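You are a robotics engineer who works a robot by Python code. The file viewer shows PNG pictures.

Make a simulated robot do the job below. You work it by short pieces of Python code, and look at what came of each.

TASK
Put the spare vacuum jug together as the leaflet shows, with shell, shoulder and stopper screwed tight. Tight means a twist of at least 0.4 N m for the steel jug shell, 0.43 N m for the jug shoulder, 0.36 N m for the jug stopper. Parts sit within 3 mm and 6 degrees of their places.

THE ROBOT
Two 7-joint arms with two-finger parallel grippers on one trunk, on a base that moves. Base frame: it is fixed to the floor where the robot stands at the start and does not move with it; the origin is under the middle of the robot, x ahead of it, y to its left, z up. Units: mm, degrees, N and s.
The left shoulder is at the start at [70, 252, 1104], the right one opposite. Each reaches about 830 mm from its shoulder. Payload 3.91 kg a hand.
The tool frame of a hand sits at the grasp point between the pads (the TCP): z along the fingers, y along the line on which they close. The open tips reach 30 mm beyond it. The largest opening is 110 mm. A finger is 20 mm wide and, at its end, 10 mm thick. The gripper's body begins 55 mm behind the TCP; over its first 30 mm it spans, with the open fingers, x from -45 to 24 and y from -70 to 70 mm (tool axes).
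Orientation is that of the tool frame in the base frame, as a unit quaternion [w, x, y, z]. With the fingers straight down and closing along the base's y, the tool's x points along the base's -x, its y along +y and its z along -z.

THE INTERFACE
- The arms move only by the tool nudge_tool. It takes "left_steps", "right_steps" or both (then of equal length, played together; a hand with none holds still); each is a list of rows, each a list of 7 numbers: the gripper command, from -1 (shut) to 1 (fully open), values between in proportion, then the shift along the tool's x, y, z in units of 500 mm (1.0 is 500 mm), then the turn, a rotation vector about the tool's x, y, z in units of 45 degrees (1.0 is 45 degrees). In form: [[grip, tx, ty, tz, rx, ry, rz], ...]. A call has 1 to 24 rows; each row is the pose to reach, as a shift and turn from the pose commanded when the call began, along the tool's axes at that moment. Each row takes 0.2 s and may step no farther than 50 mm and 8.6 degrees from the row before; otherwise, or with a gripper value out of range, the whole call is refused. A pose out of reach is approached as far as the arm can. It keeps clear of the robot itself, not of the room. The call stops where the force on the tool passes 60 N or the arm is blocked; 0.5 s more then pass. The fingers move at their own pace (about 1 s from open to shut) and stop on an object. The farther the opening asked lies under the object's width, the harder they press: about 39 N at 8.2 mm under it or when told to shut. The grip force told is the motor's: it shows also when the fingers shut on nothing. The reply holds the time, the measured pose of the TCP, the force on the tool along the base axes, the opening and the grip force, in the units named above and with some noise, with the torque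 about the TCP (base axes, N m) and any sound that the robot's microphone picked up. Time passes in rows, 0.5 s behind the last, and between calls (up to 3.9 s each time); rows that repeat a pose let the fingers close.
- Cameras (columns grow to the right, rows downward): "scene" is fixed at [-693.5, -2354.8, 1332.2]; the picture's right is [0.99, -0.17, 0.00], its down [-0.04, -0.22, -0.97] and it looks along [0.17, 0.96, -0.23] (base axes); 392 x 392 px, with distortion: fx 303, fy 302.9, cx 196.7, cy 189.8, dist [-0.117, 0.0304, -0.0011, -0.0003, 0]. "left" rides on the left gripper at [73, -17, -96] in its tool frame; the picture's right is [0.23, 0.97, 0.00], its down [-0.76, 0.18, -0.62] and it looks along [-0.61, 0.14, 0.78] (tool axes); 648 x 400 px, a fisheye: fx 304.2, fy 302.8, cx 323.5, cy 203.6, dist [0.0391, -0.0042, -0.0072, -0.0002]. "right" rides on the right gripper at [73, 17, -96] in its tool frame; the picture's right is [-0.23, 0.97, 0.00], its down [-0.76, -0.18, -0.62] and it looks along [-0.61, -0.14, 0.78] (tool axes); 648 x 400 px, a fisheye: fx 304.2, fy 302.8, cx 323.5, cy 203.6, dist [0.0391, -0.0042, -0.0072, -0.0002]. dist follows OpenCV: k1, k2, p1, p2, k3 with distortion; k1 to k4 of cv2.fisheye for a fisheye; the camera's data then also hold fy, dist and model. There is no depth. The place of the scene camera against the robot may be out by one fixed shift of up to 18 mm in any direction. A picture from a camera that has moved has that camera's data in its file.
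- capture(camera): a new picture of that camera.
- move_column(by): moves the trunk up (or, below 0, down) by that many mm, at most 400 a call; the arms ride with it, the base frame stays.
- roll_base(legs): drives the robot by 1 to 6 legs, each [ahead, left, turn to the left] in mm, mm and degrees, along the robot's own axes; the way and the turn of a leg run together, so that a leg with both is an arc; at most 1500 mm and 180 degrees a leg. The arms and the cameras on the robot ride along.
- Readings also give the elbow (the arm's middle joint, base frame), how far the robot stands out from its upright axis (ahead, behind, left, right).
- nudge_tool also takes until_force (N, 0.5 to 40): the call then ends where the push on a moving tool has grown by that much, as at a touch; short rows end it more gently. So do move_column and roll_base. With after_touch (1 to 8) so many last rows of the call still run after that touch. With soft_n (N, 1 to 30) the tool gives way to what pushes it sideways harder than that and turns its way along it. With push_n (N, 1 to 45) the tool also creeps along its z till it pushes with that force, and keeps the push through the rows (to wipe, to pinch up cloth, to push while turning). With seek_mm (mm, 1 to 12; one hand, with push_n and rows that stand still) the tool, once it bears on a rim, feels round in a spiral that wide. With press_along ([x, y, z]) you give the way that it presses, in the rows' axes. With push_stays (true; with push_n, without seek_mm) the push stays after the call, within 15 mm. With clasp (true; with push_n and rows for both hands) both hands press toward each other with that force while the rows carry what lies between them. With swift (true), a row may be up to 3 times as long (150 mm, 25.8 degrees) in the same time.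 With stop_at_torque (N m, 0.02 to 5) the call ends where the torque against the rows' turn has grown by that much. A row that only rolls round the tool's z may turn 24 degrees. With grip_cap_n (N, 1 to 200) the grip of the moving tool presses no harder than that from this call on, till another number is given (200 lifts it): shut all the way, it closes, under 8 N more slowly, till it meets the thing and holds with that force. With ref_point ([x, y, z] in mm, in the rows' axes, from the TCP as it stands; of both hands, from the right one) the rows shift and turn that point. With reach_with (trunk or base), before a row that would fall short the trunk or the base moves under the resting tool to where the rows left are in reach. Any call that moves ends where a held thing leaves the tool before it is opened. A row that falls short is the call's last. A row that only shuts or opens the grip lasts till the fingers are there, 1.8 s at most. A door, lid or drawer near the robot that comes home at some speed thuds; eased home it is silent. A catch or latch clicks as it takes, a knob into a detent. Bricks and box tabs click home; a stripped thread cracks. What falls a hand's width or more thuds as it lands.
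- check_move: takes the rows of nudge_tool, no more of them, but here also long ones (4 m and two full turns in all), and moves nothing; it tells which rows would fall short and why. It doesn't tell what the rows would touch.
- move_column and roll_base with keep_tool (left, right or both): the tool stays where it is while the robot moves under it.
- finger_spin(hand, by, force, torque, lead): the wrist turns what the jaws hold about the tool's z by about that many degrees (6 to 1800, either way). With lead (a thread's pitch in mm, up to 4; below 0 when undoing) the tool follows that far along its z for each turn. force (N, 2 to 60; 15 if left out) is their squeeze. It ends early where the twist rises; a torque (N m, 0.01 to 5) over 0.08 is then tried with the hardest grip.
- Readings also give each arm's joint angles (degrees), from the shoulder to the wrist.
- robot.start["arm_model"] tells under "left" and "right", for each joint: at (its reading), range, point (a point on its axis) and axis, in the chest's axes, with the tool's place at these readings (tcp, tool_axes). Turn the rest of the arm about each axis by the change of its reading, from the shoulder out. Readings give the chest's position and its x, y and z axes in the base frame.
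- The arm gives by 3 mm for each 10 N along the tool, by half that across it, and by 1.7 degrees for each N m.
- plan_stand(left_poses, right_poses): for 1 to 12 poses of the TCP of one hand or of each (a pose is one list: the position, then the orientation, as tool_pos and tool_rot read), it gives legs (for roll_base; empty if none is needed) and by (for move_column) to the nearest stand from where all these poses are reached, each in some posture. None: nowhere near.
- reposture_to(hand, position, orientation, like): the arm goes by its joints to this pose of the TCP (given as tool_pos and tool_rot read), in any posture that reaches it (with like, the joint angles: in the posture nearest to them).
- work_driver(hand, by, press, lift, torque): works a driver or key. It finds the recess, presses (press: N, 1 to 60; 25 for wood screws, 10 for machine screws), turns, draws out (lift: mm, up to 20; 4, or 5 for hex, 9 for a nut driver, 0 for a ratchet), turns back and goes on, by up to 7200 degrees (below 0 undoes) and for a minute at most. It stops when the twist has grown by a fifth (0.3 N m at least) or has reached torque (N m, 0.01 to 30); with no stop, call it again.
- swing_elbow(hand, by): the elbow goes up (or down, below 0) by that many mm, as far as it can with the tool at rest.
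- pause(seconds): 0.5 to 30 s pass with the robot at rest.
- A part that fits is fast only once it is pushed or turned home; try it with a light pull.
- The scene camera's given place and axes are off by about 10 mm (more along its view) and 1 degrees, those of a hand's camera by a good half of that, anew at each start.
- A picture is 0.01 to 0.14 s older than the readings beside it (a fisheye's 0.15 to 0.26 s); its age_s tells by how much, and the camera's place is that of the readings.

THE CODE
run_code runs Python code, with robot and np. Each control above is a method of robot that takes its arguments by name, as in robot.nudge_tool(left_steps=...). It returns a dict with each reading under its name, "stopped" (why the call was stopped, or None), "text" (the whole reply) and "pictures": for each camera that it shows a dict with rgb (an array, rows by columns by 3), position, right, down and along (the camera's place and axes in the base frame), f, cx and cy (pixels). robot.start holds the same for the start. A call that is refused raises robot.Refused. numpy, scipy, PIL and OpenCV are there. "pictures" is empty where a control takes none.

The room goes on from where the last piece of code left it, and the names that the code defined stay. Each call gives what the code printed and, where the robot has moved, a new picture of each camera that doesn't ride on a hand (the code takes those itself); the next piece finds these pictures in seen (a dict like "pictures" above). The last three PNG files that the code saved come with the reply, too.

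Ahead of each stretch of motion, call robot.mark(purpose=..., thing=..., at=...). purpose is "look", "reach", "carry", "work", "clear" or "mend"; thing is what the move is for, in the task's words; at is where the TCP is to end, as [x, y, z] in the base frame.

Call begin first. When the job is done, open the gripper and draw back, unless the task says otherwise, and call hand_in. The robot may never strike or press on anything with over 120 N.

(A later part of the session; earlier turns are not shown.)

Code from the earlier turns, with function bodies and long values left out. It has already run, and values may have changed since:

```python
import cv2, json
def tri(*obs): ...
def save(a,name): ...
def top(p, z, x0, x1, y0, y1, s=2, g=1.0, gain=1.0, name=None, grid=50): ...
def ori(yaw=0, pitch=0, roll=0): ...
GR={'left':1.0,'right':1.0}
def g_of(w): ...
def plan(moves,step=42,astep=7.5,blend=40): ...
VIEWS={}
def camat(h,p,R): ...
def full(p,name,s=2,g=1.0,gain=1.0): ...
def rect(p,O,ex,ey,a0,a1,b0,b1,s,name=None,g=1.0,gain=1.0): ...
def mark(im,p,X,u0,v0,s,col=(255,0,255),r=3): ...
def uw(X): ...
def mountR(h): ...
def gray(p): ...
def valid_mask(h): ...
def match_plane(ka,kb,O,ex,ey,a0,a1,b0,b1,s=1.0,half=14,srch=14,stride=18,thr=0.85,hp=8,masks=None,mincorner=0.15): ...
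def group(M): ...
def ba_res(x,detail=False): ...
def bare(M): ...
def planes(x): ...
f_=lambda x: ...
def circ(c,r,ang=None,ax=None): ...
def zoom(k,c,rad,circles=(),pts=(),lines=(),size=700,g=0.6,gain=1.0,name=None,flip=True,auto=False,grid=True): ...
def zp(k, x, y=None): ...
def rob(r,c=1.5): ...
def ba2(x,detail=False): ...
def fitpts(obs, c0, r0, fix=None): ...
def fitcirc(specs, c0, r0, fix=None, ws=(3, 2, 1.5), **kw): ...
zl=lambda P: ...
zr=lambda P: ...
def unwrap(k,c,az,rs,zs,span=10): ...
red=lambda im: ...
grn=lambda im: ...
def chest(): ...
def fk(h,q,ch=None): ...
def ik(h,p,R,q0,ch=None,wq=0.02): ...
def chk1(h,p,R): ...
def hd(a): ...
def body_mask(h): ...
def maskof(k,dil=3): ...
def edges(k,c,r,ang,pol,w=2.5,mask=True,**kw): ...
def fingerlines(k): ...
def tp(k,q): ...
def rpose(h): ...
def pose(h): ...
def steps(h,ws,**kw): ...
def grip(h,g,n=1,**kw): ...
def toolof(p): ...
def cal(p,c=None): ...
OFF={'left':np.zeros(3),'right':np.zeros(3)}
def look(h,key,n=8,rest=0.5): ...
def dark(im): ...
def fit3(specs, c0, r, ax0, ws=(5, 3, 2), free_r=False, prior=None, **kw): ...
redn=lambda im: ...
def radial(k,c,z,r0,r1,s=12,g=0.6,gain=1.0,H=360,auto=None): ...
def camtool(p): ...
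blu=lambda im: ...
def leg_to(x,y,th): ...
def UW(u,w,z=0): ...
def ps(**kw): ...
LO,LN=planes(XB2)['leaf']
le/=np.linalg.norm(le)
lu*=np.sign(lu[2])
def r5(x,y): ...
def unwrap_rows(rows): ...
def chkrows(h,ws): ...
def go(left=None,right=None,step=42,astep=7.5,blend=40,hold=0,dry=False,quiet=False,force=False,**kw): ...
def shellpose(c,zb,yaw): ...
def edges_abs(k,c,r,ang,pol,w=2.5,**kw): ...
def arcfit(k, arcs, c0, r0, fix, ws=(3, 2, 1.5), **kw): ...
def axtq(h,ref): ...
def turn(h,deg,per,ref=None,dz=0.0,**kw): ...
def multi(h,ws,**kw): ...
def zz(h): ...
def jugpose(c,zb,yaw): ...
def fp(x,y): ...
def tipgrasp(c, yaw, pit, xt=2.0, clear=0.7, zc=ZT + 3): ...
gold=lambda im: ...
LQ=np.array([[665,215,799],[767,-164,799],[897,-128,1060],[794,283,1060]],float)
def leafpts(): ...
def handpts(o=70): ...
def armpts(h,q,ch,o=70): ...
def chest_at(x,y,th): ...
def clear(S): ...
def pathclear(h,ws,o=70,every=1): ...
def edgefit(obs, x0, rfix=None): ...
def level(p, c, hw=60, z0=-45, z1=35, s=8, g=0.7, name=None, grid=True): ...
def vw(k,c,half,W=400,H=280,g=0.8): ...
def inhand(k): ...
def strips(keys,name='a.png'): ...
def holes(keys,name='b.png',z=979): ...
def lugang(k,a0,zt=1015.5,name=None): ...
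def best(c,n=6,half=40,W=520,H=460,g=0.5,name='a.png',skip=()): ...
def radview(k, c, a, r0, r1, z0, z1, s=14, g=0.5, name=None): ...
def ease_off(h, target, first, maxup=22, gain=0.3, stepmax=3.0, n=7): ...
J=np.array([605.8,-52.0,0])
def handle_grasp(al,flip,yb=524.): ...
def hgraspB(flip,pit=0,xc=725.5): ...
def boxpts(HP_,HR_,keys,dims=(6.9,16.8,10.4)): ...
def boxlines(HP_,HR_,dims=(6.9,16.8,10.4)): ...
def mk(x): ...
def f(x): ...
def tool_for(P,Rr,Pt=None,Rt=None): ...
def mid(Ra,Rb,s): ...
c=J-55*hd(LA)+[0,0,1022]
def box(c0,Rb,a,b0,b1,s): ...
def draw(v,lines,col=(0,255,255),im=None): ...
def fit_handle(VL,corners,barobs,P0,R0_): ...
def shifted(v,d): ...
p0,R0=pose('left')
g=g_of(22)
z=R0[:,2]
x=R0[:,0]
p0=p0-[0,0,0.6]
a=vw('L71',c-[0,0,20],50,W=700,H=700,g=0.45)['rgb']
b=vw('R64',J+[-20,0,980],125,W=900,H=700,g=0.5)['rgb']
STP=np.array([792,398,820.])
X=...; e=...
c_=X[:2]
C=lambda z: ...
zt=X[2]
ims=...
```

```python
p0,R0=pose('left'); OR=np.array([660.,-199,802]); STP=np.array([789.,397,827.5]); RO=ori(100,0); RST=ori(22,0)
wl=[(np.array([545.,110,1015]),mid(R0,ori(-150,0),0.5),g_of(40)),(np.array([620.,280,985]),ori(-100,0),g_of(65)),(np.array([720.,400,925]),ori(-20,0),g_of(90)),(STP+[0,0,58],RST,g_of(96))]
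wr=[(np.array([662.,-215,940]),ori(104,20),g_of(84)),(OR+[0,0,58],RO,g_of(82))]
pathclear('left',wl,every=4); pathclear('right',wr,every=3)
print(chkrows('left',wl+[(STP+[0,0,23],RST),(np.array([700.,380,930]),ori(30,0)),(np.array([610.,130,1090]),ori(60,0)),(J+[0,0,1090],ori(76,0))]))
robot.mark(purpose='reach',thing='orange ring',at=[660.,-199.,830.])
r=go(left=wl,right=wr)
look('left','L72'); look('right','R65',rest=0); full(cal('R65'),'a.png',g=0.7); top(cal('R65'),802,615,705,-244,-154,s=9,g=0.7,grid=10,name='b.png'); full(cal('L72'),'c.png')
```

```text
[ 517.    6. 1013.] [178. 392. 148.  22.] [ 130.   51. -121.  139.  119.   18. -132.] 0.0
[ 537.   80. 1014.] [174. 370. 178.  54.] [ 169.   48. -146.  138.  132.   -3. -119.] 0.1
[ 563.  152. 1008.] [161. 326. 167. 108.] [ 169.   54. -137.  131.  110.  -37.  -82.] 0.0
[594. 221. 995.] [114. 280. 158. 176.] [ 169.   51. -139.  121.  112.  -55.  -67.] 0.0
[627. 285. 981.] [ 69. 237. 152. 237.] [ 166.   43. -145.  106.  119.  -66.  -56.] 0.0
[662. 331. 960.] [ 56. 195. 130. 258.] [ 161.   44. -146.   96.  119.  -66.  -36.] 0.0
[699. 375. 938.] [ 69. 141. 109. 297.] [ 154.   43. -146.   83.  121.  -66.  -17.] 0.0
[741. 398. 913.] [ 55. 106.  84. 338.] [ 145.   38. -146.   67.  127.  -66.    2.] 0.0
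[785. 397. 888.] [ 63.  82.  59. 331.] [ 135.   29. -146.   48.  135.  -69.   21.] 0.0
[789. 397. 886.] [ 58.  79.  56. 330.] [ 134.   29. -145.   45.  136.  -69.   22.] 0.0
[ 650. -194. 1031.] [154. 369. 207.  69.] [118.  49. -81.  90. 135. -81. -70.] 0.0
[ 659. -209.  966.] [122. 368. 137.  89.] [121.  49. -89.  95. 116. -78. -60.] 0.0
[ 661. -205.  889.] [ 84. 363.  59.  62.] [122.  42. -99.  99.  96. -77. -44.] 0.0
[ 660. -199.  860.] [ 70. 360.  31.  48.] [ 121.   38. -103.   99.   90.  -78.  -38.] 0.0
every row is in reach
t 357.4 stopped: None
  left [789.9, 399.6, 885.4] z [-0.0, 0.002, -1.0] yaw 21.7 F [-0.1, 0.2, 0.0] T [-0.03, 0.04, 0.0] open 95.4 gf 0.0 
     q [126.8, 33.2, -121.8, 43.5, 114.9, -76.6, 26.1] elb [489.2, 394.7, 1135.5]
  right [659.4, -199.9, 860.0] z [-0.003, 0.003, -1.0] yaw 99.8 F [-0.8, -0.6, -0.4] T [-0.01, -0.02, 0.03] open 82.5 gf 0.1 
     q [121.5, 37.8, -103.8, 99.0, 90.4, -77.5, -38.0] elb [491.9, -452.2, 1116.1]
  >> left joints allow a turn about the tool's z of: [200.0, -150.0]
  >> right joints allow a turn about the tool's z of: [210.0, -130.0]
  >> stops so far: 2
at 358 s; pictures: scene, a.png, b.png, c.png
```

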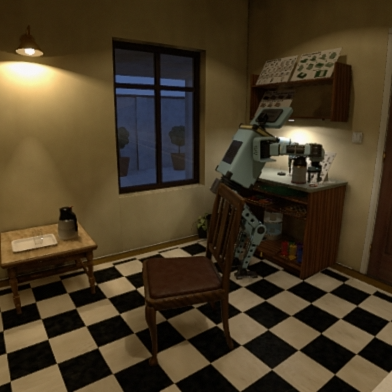

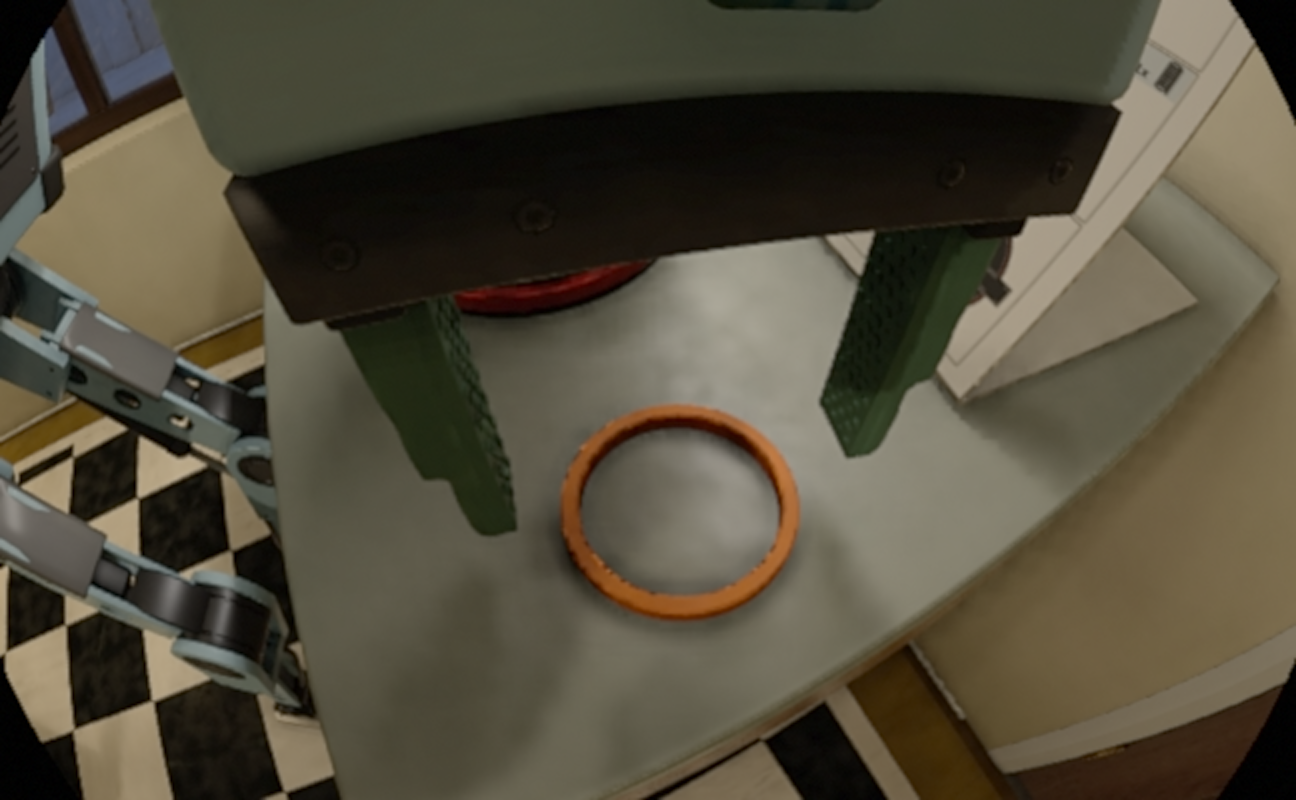

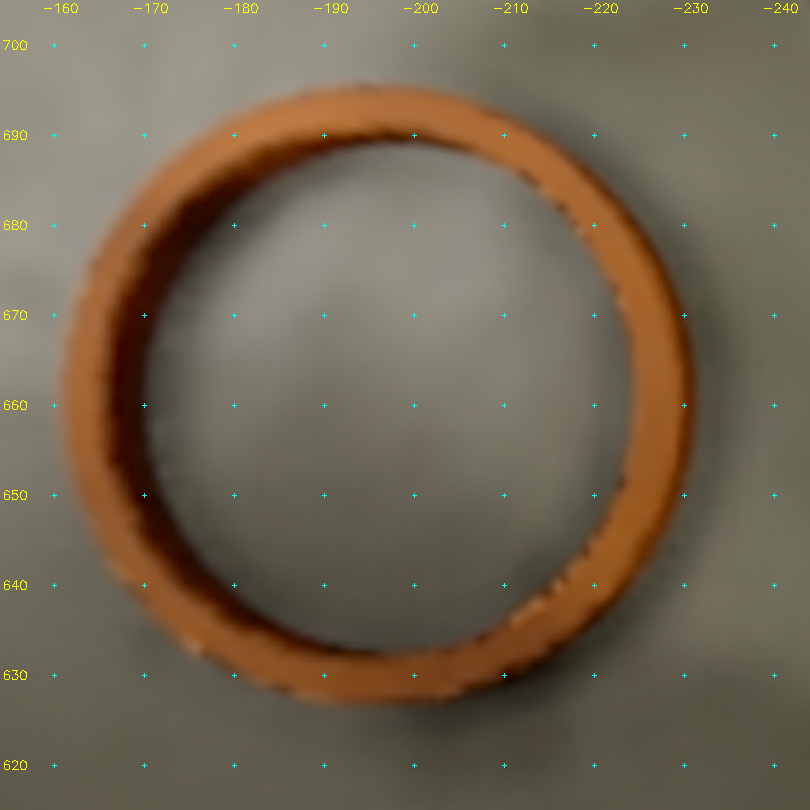

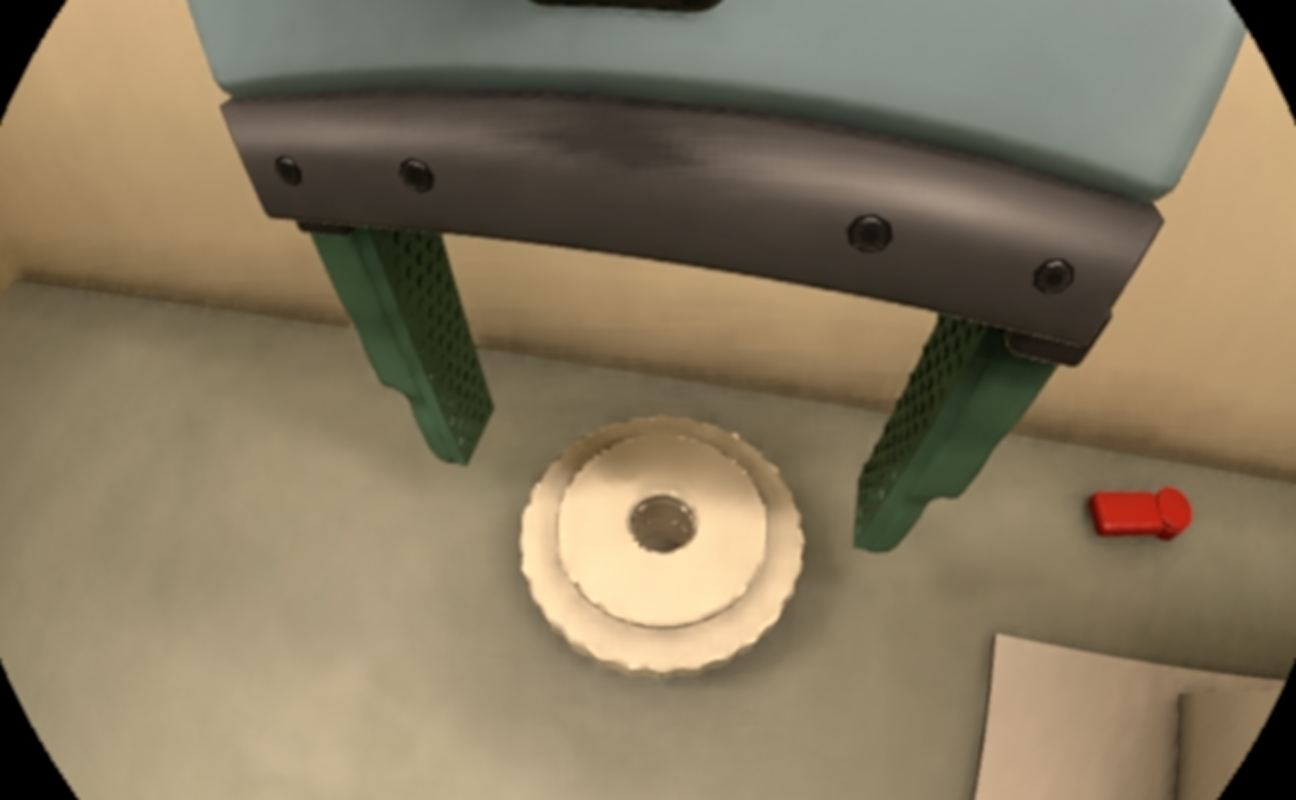

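```python
import inspect
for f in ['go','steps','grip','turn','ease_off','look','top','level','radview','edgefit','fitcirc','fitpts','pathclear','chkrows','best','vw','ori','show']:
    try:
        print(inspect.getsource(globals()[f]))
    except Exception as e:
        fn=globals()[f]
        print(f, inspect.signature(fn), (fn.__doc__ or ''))
```

```text
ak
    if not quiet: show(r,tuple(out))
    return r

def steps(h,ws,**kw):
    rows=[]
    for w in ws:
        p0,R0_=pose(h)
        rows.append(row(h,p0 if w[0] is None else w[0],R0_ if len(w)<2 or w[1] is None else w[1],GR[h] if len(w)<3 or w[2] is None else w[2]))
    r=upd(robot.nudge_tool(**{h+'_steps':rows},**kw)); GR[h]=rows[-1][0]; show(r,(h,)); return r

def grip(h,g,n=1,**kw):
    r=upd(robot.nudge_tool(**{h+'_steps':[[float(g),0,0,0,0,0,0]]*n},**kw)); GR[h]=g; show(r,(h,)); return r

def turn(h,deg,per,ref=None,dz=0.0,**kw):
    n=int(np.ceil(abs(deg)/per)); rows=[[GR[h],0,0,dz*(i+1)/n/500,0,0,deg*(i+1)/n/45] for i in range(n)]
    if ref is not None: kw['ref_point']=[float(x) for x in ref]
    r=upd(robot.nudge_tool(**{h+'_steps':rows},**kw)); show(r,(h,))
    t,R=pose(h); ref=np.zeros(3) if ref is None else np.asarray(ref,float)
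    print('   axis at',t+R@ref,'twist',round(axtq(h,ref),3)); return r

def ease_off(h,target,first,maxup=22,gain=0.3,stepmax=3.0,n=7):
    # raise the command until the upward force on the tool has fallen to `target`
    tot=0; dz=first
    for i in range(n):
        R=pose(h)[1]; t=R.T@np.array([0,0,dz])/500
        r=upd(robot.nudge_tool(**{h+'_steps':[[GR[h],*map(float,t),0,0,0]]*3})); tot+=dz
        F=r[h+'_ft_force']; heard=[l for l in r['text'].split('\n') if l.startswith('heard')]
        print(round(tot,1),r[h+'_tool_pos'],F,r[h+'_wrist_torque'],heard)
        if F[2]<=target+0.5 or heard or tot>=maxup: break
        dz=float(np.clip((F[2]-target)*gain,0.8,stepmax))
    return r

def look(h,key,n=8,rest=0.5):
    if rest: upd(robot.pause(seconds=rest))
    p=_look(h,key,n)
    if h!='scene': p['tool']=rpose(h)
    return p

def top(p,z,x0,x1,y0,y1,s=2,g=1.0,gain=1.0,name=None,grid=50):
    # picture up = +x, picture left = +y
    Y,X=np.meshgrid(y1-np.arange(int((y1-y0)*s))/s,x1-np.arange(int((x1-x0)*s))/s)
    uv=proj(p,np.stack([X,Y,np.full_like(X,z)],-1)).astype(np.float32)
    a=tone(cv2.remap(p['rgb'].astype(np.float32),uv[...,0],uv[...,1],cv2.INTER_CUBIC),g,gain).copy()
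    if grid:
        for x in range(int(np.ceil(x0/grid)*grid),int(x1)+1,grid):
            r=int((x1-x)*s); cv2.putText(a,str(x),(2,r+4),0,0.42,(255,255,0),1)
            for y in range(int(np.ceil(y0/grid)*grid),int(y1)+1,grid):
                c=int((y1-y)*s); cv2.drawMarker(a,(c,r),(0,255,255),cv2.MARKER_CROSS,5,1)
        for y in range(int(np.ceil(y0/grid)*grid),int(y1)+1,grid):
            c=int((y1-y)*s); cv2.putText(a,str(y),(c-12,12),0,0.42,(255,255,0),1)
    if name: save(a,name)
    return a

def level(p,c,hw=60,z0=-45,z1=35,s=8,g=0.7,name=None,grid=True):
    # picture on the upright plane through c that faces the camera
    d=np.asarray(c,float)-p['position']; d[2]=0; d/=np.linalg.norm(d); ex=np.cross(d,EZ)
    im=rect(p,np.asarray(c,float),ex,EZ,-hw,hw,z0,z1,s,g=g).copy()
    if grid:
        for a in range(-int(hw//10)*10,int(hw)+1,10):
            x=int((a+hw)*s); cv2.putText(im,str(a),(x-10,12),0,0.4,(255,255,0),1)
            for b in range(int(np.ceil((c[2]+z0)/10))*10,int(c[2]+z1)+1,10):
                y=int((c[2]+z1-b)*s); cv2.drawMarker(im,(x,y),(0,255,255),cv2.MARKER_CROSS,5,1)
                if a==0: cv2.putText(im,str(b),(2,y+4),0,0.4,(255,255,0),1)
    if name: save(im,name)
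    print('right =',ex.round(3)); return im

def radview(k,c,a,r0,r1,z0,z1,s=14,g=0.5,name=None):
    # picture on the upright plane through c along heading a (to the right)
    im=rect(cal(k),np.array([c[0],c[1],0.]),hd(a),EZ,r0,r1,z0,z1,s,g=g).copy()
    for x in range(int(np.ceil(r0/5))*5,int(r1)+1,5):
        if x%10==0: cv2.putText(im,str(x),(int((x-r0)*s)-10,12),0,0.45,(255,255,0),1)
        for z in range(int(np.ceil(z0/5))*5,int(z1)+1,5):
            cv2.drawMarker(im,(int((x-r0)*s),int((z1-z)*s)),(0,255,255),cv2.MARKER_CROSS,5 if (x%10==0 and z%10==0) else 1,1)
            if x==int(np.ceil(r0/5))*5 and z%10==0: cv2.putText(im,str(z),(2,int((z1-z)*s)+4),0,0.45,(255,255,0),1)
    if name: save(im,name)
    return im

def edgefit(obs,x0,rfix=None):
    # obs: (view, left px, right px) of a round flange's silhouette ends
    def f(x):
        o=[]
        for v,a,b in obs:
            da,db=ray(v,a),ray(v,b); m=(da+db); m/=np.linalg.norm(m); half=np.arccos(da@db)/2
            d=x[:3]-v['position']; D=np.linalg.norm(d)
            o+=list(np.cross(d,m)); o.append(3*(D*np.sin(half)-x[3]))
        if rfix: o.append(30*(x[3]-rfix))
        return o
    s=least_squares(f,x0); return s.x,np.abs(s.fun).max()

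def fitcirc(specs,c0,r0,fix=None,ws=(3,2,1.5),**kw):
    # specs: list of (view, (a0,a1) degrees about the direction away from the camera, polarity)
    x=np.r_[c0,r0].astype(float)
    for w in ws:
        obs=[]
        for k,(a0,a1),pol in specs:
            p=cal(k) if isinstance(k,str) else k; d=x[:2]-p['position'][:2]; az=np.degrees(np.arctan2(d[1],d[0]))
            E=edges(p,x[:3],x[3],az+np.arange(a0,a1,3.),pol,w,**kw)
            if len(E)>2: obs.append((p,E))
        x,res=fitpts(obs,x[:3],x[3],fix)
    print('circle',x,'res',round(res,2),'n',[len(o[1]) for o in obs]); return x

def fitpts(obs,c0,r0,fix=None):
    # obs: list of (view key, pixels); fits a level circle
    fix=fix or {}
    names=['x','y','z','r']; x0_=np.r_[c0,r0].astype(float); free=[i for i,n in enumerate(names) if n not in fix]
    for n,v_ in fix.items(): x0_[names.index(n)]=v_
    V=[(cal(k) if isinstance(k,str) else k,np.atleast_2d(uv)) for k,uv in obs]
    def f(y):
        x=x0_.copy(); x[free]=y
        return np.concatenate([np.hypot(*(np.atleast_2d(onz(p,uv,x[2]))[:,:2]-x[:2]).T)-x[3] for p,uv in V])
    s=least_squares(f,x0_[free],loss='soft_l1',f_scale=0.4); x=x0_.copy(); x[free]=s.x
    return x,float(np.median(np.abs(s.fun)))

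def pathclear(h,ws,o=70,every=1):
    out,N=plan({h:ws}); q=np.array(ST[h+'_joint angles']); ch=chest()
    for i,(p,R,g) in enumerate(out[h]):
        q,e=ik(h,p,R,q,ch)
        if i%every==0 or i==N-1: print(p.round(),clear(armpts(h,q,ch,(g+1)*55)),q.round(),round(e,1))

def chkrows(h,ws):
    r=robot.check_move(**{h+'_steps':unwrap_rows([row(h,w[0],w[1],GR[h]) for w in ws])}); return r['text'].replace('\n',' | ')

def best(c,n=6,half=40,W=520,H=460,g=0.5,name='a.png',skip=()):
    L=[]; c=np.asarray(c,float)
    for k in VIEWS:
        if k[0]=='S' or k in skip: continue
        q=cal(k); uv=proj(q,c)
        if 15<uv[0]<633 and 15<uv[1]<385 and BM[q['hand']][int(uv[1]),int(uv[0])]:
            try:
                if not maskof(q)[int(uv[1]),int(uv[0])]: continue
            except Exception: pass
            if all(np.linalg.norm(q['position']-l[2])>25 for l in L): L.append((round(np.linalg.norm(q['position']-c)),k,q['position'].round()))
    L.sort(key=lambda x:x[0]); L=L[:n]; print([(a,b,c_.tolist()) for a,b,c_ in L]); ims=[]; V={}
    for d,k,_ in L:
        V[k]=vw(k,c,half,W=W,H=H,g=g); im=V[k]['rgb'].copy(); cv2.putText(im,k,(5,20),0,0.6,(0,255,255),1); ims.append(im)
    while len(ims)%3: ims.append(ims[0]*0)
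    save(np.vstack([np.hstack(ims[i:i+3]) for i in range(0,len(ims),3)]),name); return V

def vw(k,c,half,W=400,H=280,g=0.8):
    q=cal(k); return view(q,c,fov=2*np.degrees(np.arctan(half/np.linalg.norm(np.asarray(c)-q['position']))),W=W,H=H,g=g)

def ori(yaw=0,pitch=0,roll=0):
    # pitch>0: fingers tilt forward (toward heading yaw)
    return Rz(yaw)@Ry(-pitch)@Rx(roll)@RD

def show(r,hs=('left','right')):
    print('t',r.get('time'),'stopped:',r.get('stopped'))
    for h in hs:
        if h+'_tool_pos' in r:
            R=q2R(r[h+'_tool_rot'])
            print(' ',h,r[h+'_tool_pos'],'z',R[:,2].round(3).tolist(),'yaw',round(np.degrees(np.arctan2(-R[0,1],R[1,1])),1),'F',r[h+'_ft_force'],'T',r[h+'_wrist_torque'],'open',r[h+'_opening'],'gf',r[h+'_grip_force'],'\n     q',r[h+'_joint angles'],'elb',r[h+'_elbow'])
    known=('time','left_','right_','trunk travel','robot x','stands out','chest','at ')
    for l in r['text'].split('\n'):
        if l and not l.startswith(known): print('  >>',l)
at 358 s; pictures: none, as the robot has not moved
```

```python
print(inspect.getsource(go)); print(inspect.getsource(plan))
full('R65','a.png') if True else None
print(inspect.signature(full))
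```

```text
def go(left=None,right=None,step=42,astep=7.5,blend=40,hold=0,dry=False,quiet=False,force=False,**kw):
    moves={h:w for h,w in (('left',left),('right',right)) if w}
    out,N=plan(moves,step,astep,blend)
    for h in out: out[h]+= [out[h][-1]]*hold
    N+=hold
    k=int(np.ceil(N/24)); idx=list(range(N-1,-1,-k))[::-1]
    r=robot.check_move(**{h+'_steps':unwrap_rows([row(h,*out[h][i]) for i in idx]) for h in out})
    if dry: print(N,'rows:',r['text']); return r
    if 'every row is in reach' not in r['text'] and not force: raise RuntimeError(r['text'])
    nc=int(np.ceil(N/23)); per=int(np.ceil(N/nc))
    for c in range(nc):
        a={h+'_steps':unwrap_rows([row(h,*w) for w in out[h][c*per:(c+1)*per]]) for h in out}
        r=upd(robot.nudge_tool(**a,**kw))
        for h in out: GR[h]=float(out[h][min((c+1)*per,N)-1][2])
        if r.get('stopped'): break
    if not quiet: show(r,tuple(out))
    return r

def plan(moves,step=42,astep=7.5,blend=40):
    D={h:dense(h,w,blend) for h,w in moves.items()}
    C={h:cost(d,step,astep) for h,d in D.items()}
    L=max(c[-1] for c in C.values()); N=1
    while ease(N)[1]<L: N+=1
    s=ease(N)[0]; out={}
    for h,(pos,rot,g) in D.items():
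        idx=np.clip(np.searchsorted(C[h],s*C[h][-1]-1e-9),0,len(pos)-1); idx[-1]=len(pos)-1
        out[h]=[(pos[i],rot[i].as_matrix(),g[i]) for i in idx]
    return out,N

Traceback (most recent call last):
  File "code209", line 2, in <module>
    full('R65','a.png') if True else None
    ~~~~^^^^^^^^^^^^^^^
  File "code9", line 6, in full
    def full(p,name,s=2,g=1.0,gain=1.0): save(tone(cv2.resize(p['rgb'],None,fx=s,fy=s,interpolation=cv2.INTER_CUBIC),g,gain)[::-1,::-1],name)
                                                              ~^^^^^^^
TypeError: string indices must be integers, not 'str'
at 358 s; pictures: none, as the robot has not moved
```

```python
full(cal('R65'),'a.png',g=0.7); full(cal('L72'),'b.png',g=0.7)
save(cv2.resize(VIEWS['S6']['rgb'],None,fx=3,fy=3,interpolation=cv2.INTER_CUBIC),'c.png')
print(pose('right'),pose('left'),GR)
```

```text
(array([ 659.6, -200. ,  859.8]), array([[ 0.17, -0.99, -0.  ],
       [-0.99, -0.17,  0.  ],
       [-0.  ,  0.  , -1.  ]])) (array([792.1, 398.7, 885. ]), array([[-0.93, -0.37, -0.  ],
       [-0.37,  0.93,  0.  ],
       [-0.  ,  0.  , -1.  ]])) {'left': 0.7454545454545454, 'right': 0.49090909090909096}
at 358 s; pictures: a.png, b.png, c.png
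```

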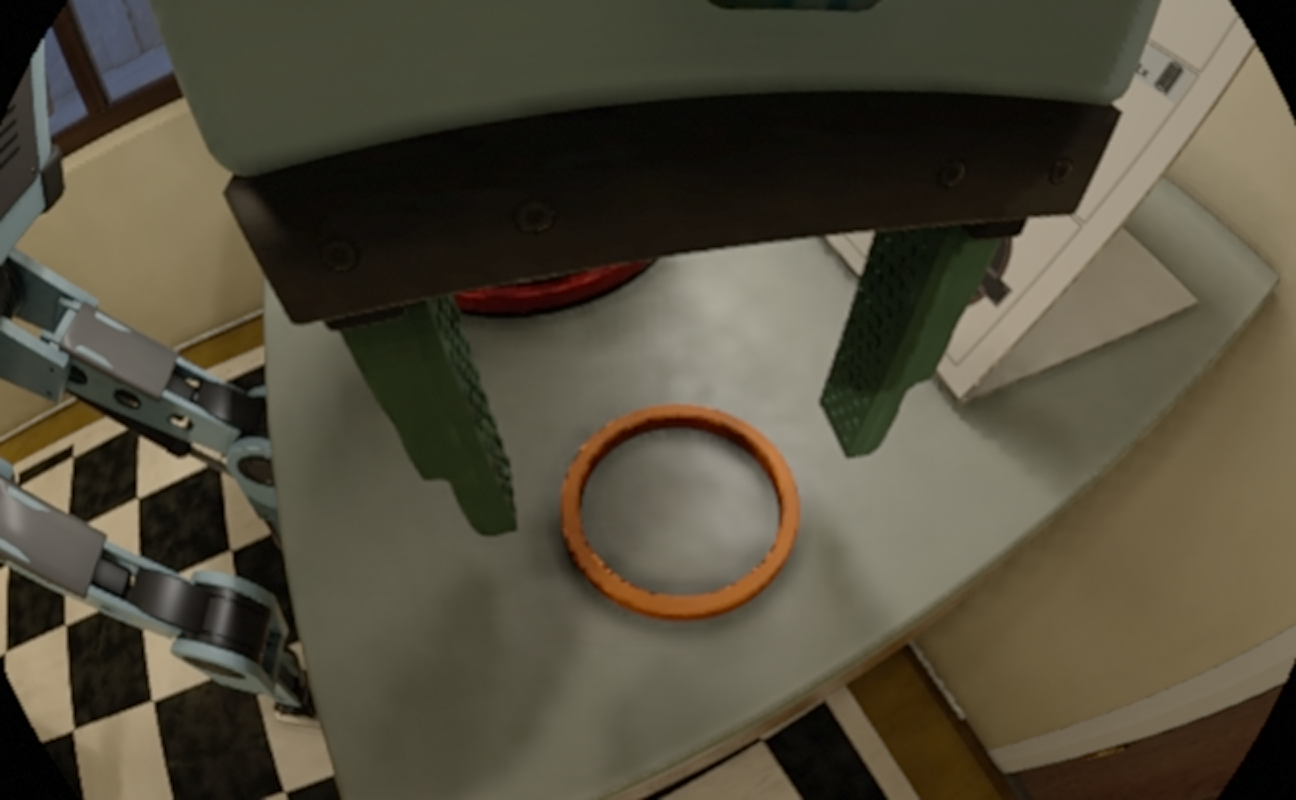

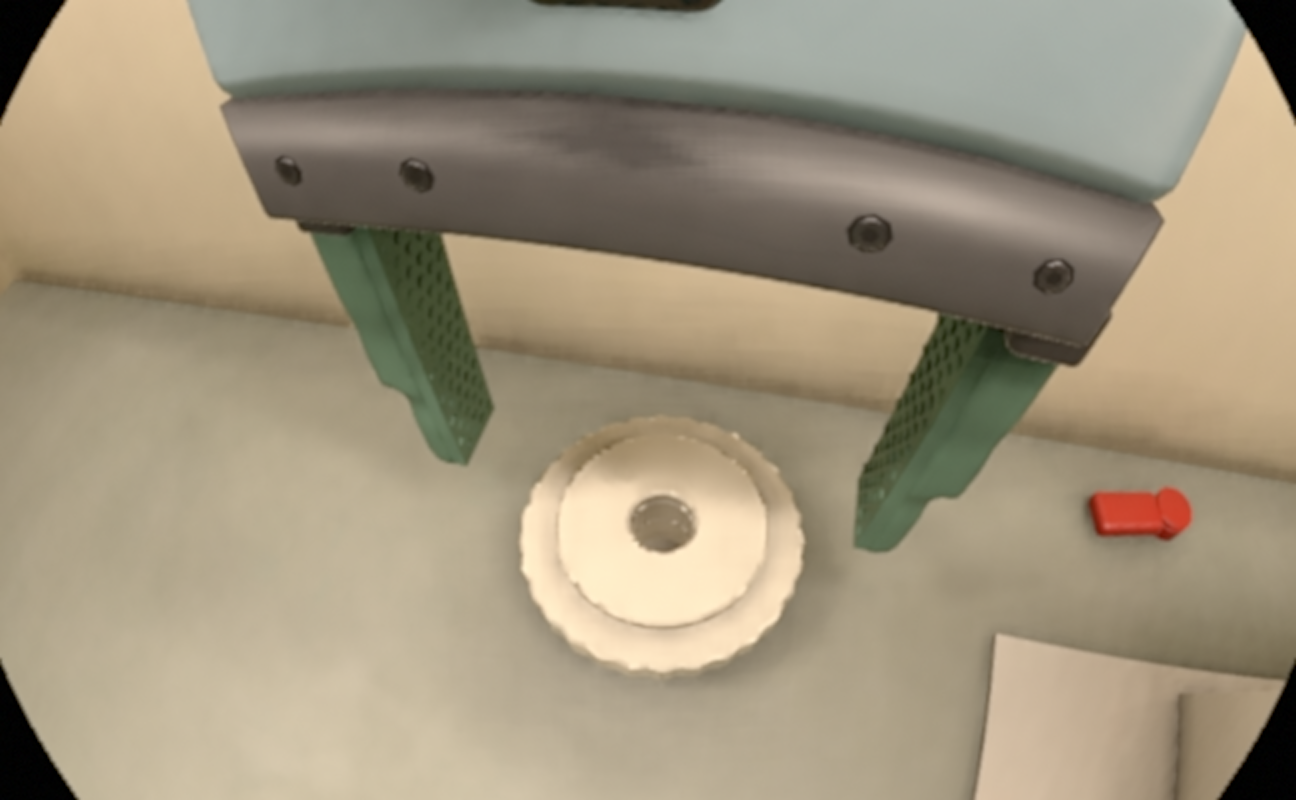

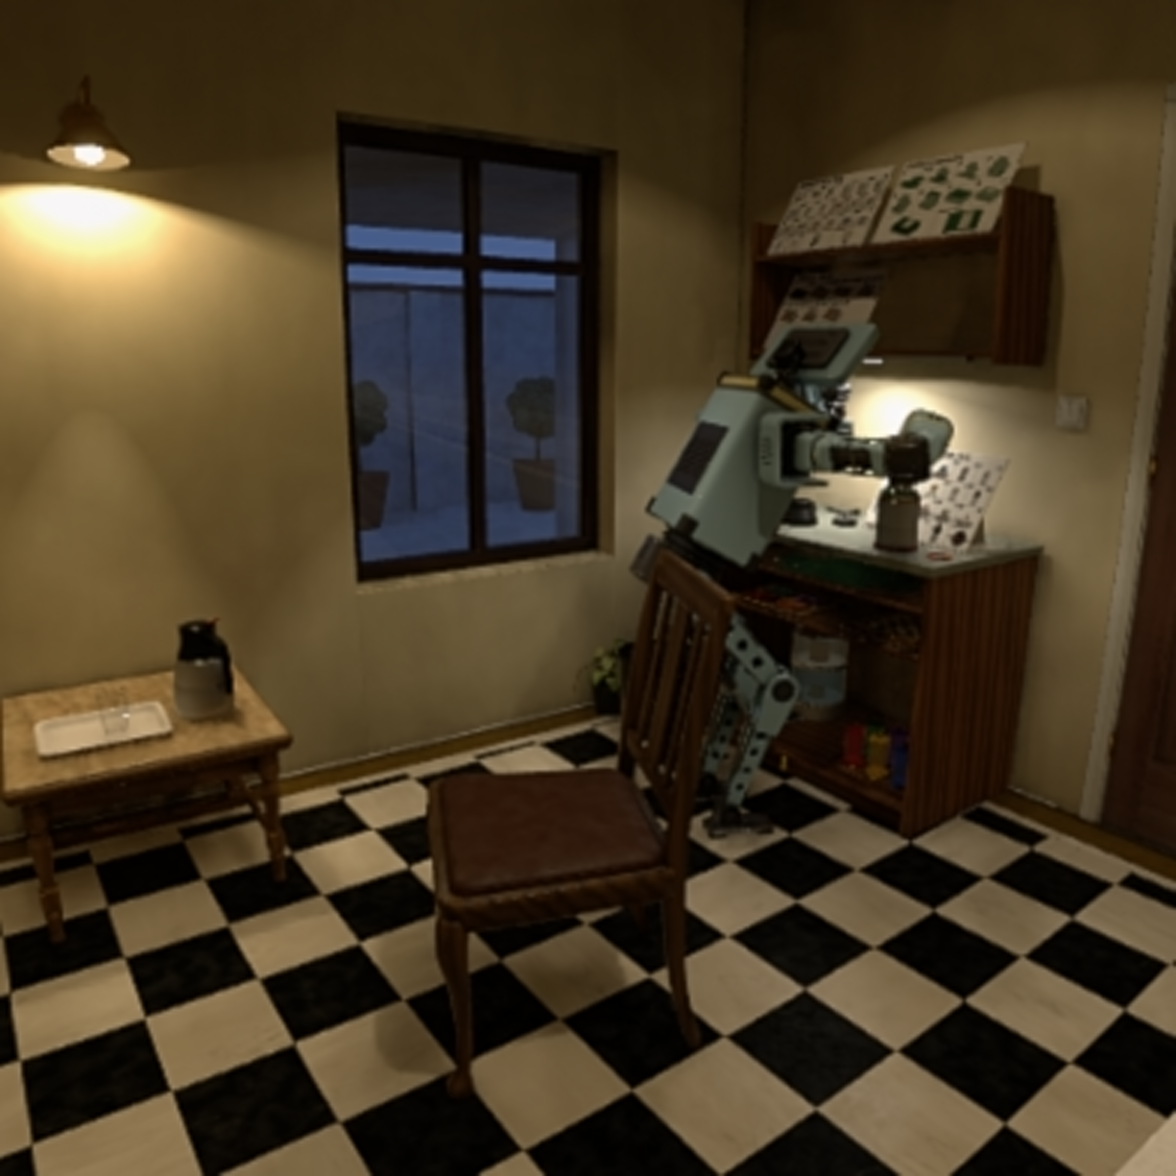

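```python
a=top(cal('R65'),804,611,711,-250,-150,s=8,g=0.7,grid=10)
b=top(cal('L72'),831.5,740,840,347,447,s=8,g=1.6,grid=10)
save(np.hstack([a,b]),'a.png')
print(toolof(VIEWS['R65'])[0],toolof(VIEWS['L72'])[0],OFF)
x=fitcirc([('L72',(0,360),1)],(789,397,831.5),8.5,fix={'z':831.5})
x=fitcirc([('L72',(90,270),-1)],(789,397,831.5),28.5,fix={'z':831.5})
x=fitcirc([('L72',(-110,110),-1)],(789,397,827.5),39.5,fix={'z':827.5})
```

```text
[ 659.6 -200.   859.8] [792.1 398.7 885. ] {'left': array([0., 0., 0.]), 'right': array([0., 0., 0.])}
circle [790.7  397.8  831.5    8.38] res 0.23 n [77]
circle [790.73 397.3  831.5   28.25] res 0.11 n [59]
circle [791.45 397.59 827.5   39.35] res 0.25 n [71]
at 358 s; pictures: a.png
```

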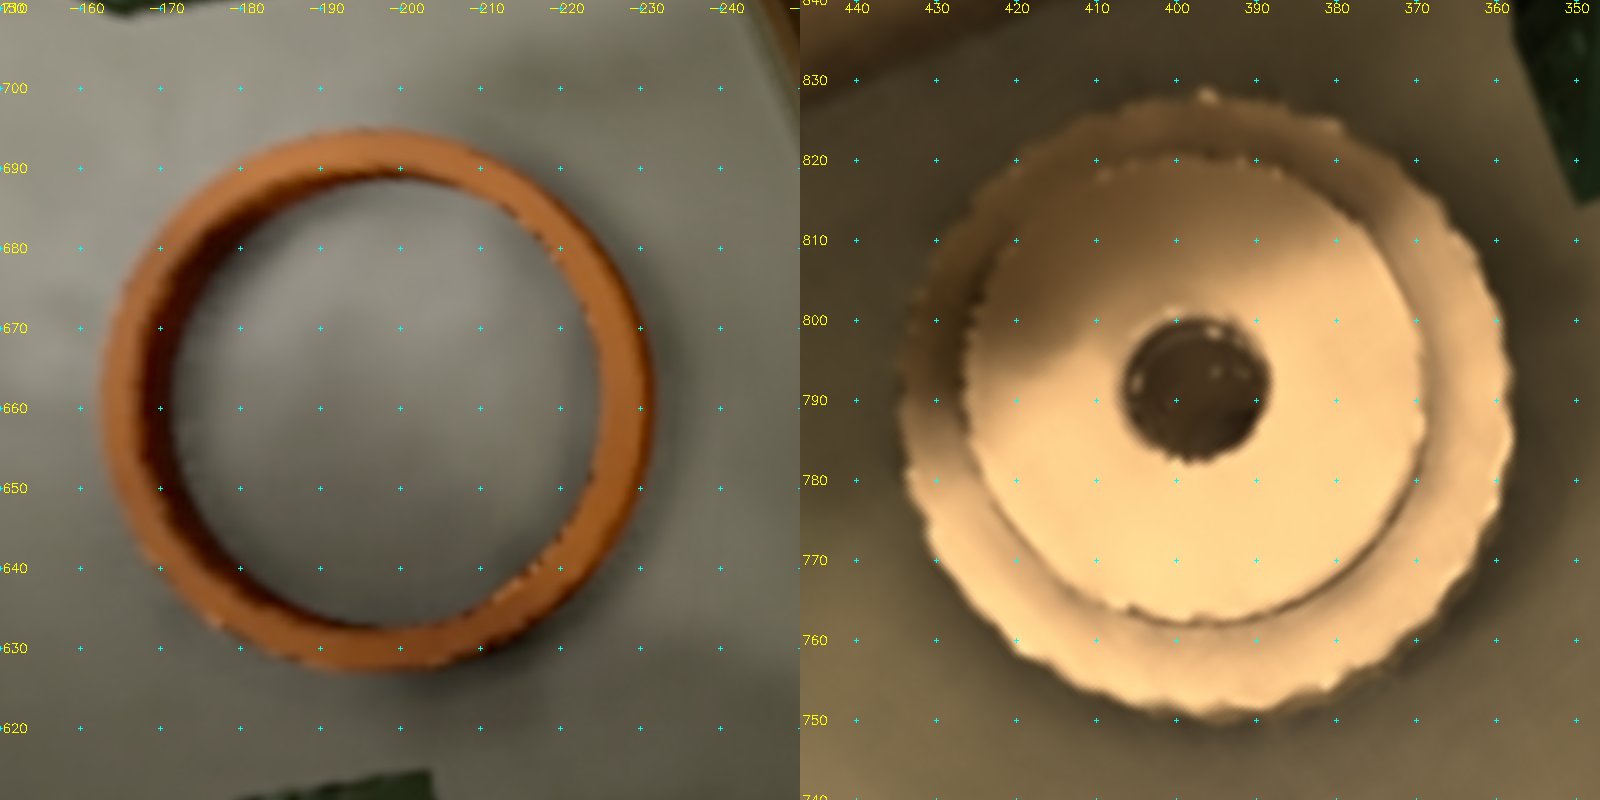

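```python
import os
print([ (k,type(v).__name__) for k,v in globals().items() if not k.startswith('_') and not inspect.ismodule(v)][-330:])
print(os.listdir('.'))
```

```text
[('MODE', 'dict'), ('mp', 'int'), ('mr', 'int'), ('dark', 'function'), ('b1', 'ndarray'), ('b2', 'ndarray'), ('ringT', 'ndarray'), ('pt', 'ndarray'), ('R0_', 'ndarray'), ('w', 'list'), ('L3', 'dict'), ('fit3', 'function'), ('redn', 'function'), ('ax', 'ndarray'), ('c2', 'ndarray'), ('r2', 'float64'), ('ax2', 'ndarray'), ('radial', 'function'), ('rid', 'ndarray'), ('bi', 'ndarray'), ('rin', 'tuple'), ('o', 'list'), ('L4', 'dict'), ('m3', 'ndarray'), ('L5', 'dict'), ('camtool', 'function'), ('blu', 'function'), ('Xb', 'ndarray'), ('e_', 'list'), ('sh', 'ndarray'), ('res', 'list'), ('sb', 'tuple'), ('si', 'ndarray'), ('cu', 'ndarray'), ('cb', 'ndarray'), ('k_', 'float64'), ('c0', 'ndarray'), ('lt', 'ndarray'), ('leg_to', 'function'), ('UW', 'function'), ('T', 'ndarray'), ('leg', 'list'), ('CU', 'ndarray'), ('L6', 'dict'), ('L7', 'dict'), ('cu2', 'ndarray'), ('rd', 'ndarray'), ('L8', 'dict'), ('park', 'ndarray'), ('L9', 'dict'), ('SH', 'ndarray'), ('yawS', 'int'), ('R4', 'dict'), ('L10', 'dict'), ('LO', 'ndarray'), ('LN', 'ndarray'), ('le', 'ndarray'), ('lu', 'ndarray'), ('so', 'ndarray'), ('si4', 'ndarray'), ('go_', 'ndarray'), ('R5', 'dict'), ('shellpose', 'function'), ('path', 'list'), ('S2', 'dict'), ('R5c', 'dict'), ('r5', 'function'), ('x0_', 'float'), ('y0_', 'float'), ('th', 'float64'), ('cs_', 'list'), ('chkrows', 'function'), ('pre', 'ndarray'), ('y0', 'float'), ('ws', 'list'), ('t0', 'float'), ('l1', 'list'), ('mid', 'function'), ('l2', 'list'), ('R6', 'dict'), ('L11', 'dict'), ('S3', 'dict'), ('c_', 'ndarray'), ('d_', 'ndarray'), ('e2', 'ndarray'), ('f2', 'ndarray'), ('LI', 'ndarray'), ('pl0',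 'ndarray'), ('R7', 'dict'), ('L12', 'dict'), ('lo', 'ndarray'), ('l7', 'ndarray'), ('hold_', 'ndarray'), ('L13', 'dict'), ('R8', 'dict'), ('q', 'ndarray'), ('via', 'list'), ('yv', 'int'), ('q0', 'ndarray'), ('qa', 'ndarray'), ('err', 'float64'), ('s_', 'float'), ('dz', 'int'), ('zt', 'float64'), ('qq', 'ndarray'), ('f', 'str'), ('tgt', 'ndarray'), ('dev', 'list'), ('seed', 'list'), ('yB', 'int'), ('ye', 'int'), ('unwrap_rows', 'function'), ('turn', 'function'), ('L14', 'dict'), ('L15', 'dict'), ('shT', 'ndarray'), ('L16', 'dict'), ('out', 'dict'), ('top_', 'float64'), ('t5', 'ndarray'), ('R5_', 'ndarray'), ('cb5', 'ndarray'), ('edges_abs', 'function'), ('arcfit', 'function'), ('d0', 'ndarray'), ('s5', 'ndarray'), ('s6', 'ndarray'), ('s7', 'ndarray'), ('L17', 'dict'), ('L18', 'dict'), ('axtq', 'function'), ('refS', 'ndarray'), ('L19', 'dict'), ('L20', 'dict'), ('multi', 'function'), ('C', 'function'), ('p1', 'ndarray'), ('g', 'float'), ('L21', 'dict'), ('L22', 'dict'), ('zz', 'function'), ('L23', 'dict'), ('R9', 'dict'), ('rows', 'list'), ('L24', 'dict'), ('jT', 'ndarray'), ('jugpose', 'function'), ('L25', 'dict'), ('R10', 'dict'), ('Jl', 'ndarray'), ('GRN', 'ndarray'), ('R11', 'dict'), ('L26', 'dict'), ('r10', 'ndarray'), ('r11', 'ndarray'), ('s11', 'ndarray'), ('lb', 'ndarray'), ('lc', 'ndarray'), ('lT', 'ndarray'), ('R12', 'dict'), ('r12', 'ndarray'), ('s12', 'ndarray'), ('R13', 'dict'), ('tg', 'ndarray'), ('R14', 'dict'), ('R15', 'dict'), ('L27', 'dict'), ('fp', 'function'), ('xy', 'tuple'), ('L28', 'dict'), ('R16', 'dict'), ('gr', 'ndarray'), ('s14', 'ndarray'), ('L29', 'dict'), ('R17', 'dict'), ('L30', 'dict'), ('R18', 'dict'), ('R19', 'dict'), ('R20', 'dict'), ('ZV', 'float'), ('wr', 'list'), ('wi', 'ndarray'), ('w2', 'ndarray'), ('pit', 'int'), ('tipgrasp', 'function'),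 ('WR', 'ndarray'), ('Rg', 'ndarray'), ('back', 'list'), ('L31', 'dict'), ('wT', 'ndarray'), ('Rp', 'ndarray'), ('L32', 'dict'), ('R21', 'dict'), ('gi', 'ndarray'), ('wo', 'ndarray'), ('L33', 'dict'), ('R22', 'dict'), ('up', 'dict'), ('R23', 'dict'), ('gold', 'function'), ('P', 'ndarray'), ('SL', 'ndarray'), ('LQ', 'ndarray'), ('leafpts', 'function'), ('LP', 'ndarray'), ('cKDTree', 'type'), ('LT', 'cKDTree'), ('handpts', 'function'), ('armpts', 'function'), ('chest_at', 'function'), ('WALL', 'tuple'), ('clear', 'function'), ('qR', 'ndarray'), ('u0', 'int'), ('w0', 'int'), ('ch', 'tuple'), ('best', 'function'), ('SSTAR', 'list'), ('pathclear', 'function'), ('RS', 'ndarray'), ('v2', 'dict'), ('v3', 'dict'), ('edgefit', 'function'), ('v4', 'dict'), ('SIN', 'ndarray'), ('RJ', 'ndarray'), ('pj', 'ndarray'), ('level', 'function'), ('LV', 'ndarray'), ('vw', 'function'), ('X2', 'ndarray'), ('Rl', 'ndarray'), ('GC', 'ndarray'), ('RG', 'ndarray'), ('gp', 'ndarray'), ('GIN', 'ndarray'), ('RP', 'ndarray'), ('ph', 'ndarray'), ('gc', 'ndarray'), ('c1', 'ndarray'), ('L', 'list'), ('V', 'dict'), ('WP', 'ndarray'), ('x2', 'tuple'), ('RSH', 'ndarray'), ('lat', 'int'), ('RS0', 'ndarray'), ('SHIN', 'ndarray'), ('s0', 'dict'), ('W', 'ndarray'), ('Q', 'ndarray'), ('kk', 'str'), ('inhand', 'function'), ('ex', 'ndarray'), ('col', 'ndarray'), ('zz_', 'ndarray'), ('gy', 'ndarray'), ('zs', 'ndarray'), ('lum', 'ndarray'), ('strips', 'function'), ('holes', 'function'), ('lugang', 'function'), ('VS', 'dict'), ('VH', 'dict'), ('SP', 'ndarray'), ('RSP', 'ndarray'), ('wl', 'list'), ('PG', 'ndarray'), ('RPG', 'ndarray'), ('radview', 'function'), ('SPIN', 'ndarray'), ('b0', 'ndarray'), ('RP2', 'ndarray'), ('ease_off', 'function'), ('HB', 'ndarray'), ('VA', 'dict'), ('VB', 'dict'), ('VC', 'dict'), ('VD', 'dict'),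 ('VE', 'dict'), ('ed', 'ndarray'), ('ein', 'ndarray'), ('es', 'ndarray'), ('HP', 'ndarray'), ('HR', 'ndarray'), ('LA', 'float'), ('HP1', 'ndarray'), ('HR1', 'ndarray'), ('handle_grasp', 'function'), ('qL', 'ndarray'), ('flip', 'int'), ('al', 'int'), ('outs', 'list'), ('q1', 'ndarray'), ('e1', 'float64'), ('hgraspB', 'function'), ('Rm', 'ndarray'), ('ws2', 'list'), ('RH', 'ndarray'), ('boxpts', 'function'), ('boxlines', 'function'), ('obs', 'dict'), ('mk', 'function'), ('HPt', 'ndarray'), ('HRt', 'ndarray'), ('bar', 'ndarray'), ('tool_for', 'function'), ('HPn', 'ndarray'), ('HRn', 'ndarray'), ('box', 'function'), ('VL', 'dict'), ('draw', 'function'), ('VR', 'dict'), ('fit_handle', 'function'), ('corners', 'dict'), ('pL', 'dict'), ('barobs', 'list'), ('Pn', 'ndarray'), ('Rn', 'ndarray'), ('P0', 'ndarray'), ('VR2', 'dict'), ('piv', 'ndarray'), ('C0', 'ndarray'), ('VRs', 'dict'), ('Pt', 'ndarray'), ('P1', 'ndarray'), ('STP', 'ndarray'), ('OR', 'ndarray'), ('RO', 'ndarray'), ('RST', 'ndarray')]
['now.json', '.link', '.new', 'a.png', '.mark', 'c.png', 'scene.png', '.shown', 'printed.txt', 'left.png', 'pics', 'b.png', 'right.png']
at 358 s; pictures: none, as the robot has not moved
```

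```python
print(LO,LN,le,lu,LQ)
cen=LQ.mean(0)
V=best(cen,n=9,half=220,W=520,H=400,g=0.8)
```

```text
[685.08  90.78 797.48] [-0.83 -0.24  0.5 ] [ 0.27 -0.96 -0.02] [0.48 0.12 0.87] [[ 665.  215.  799.]
 [ 767. -164.  799.]
 [ 897. -128. 1060.]
 [ 794.  283. 1060.]]
[(286, 'R2', [589.0, -8.0, 1134.0]), (298, 'L53', [660.0, -106.0, 1151.0]), (307, 'R30', [635.0, -190.0, 1051.0]), (315, 'L38', [522.0, 104.0, 1101.0]), (325, 'R27', [897.0, -248.0, 878.0]), (351, 'L33', [502.0, -66.0, 1108.0]), (352, 'L36', [496.0, 10.0, 1133.0]), (369, 'L35', [496.0, -67.0, 1133.0]), (398, 'R52', [672.0, -313.0, 1044.0])]
at 358 s; pictures: a.png
```

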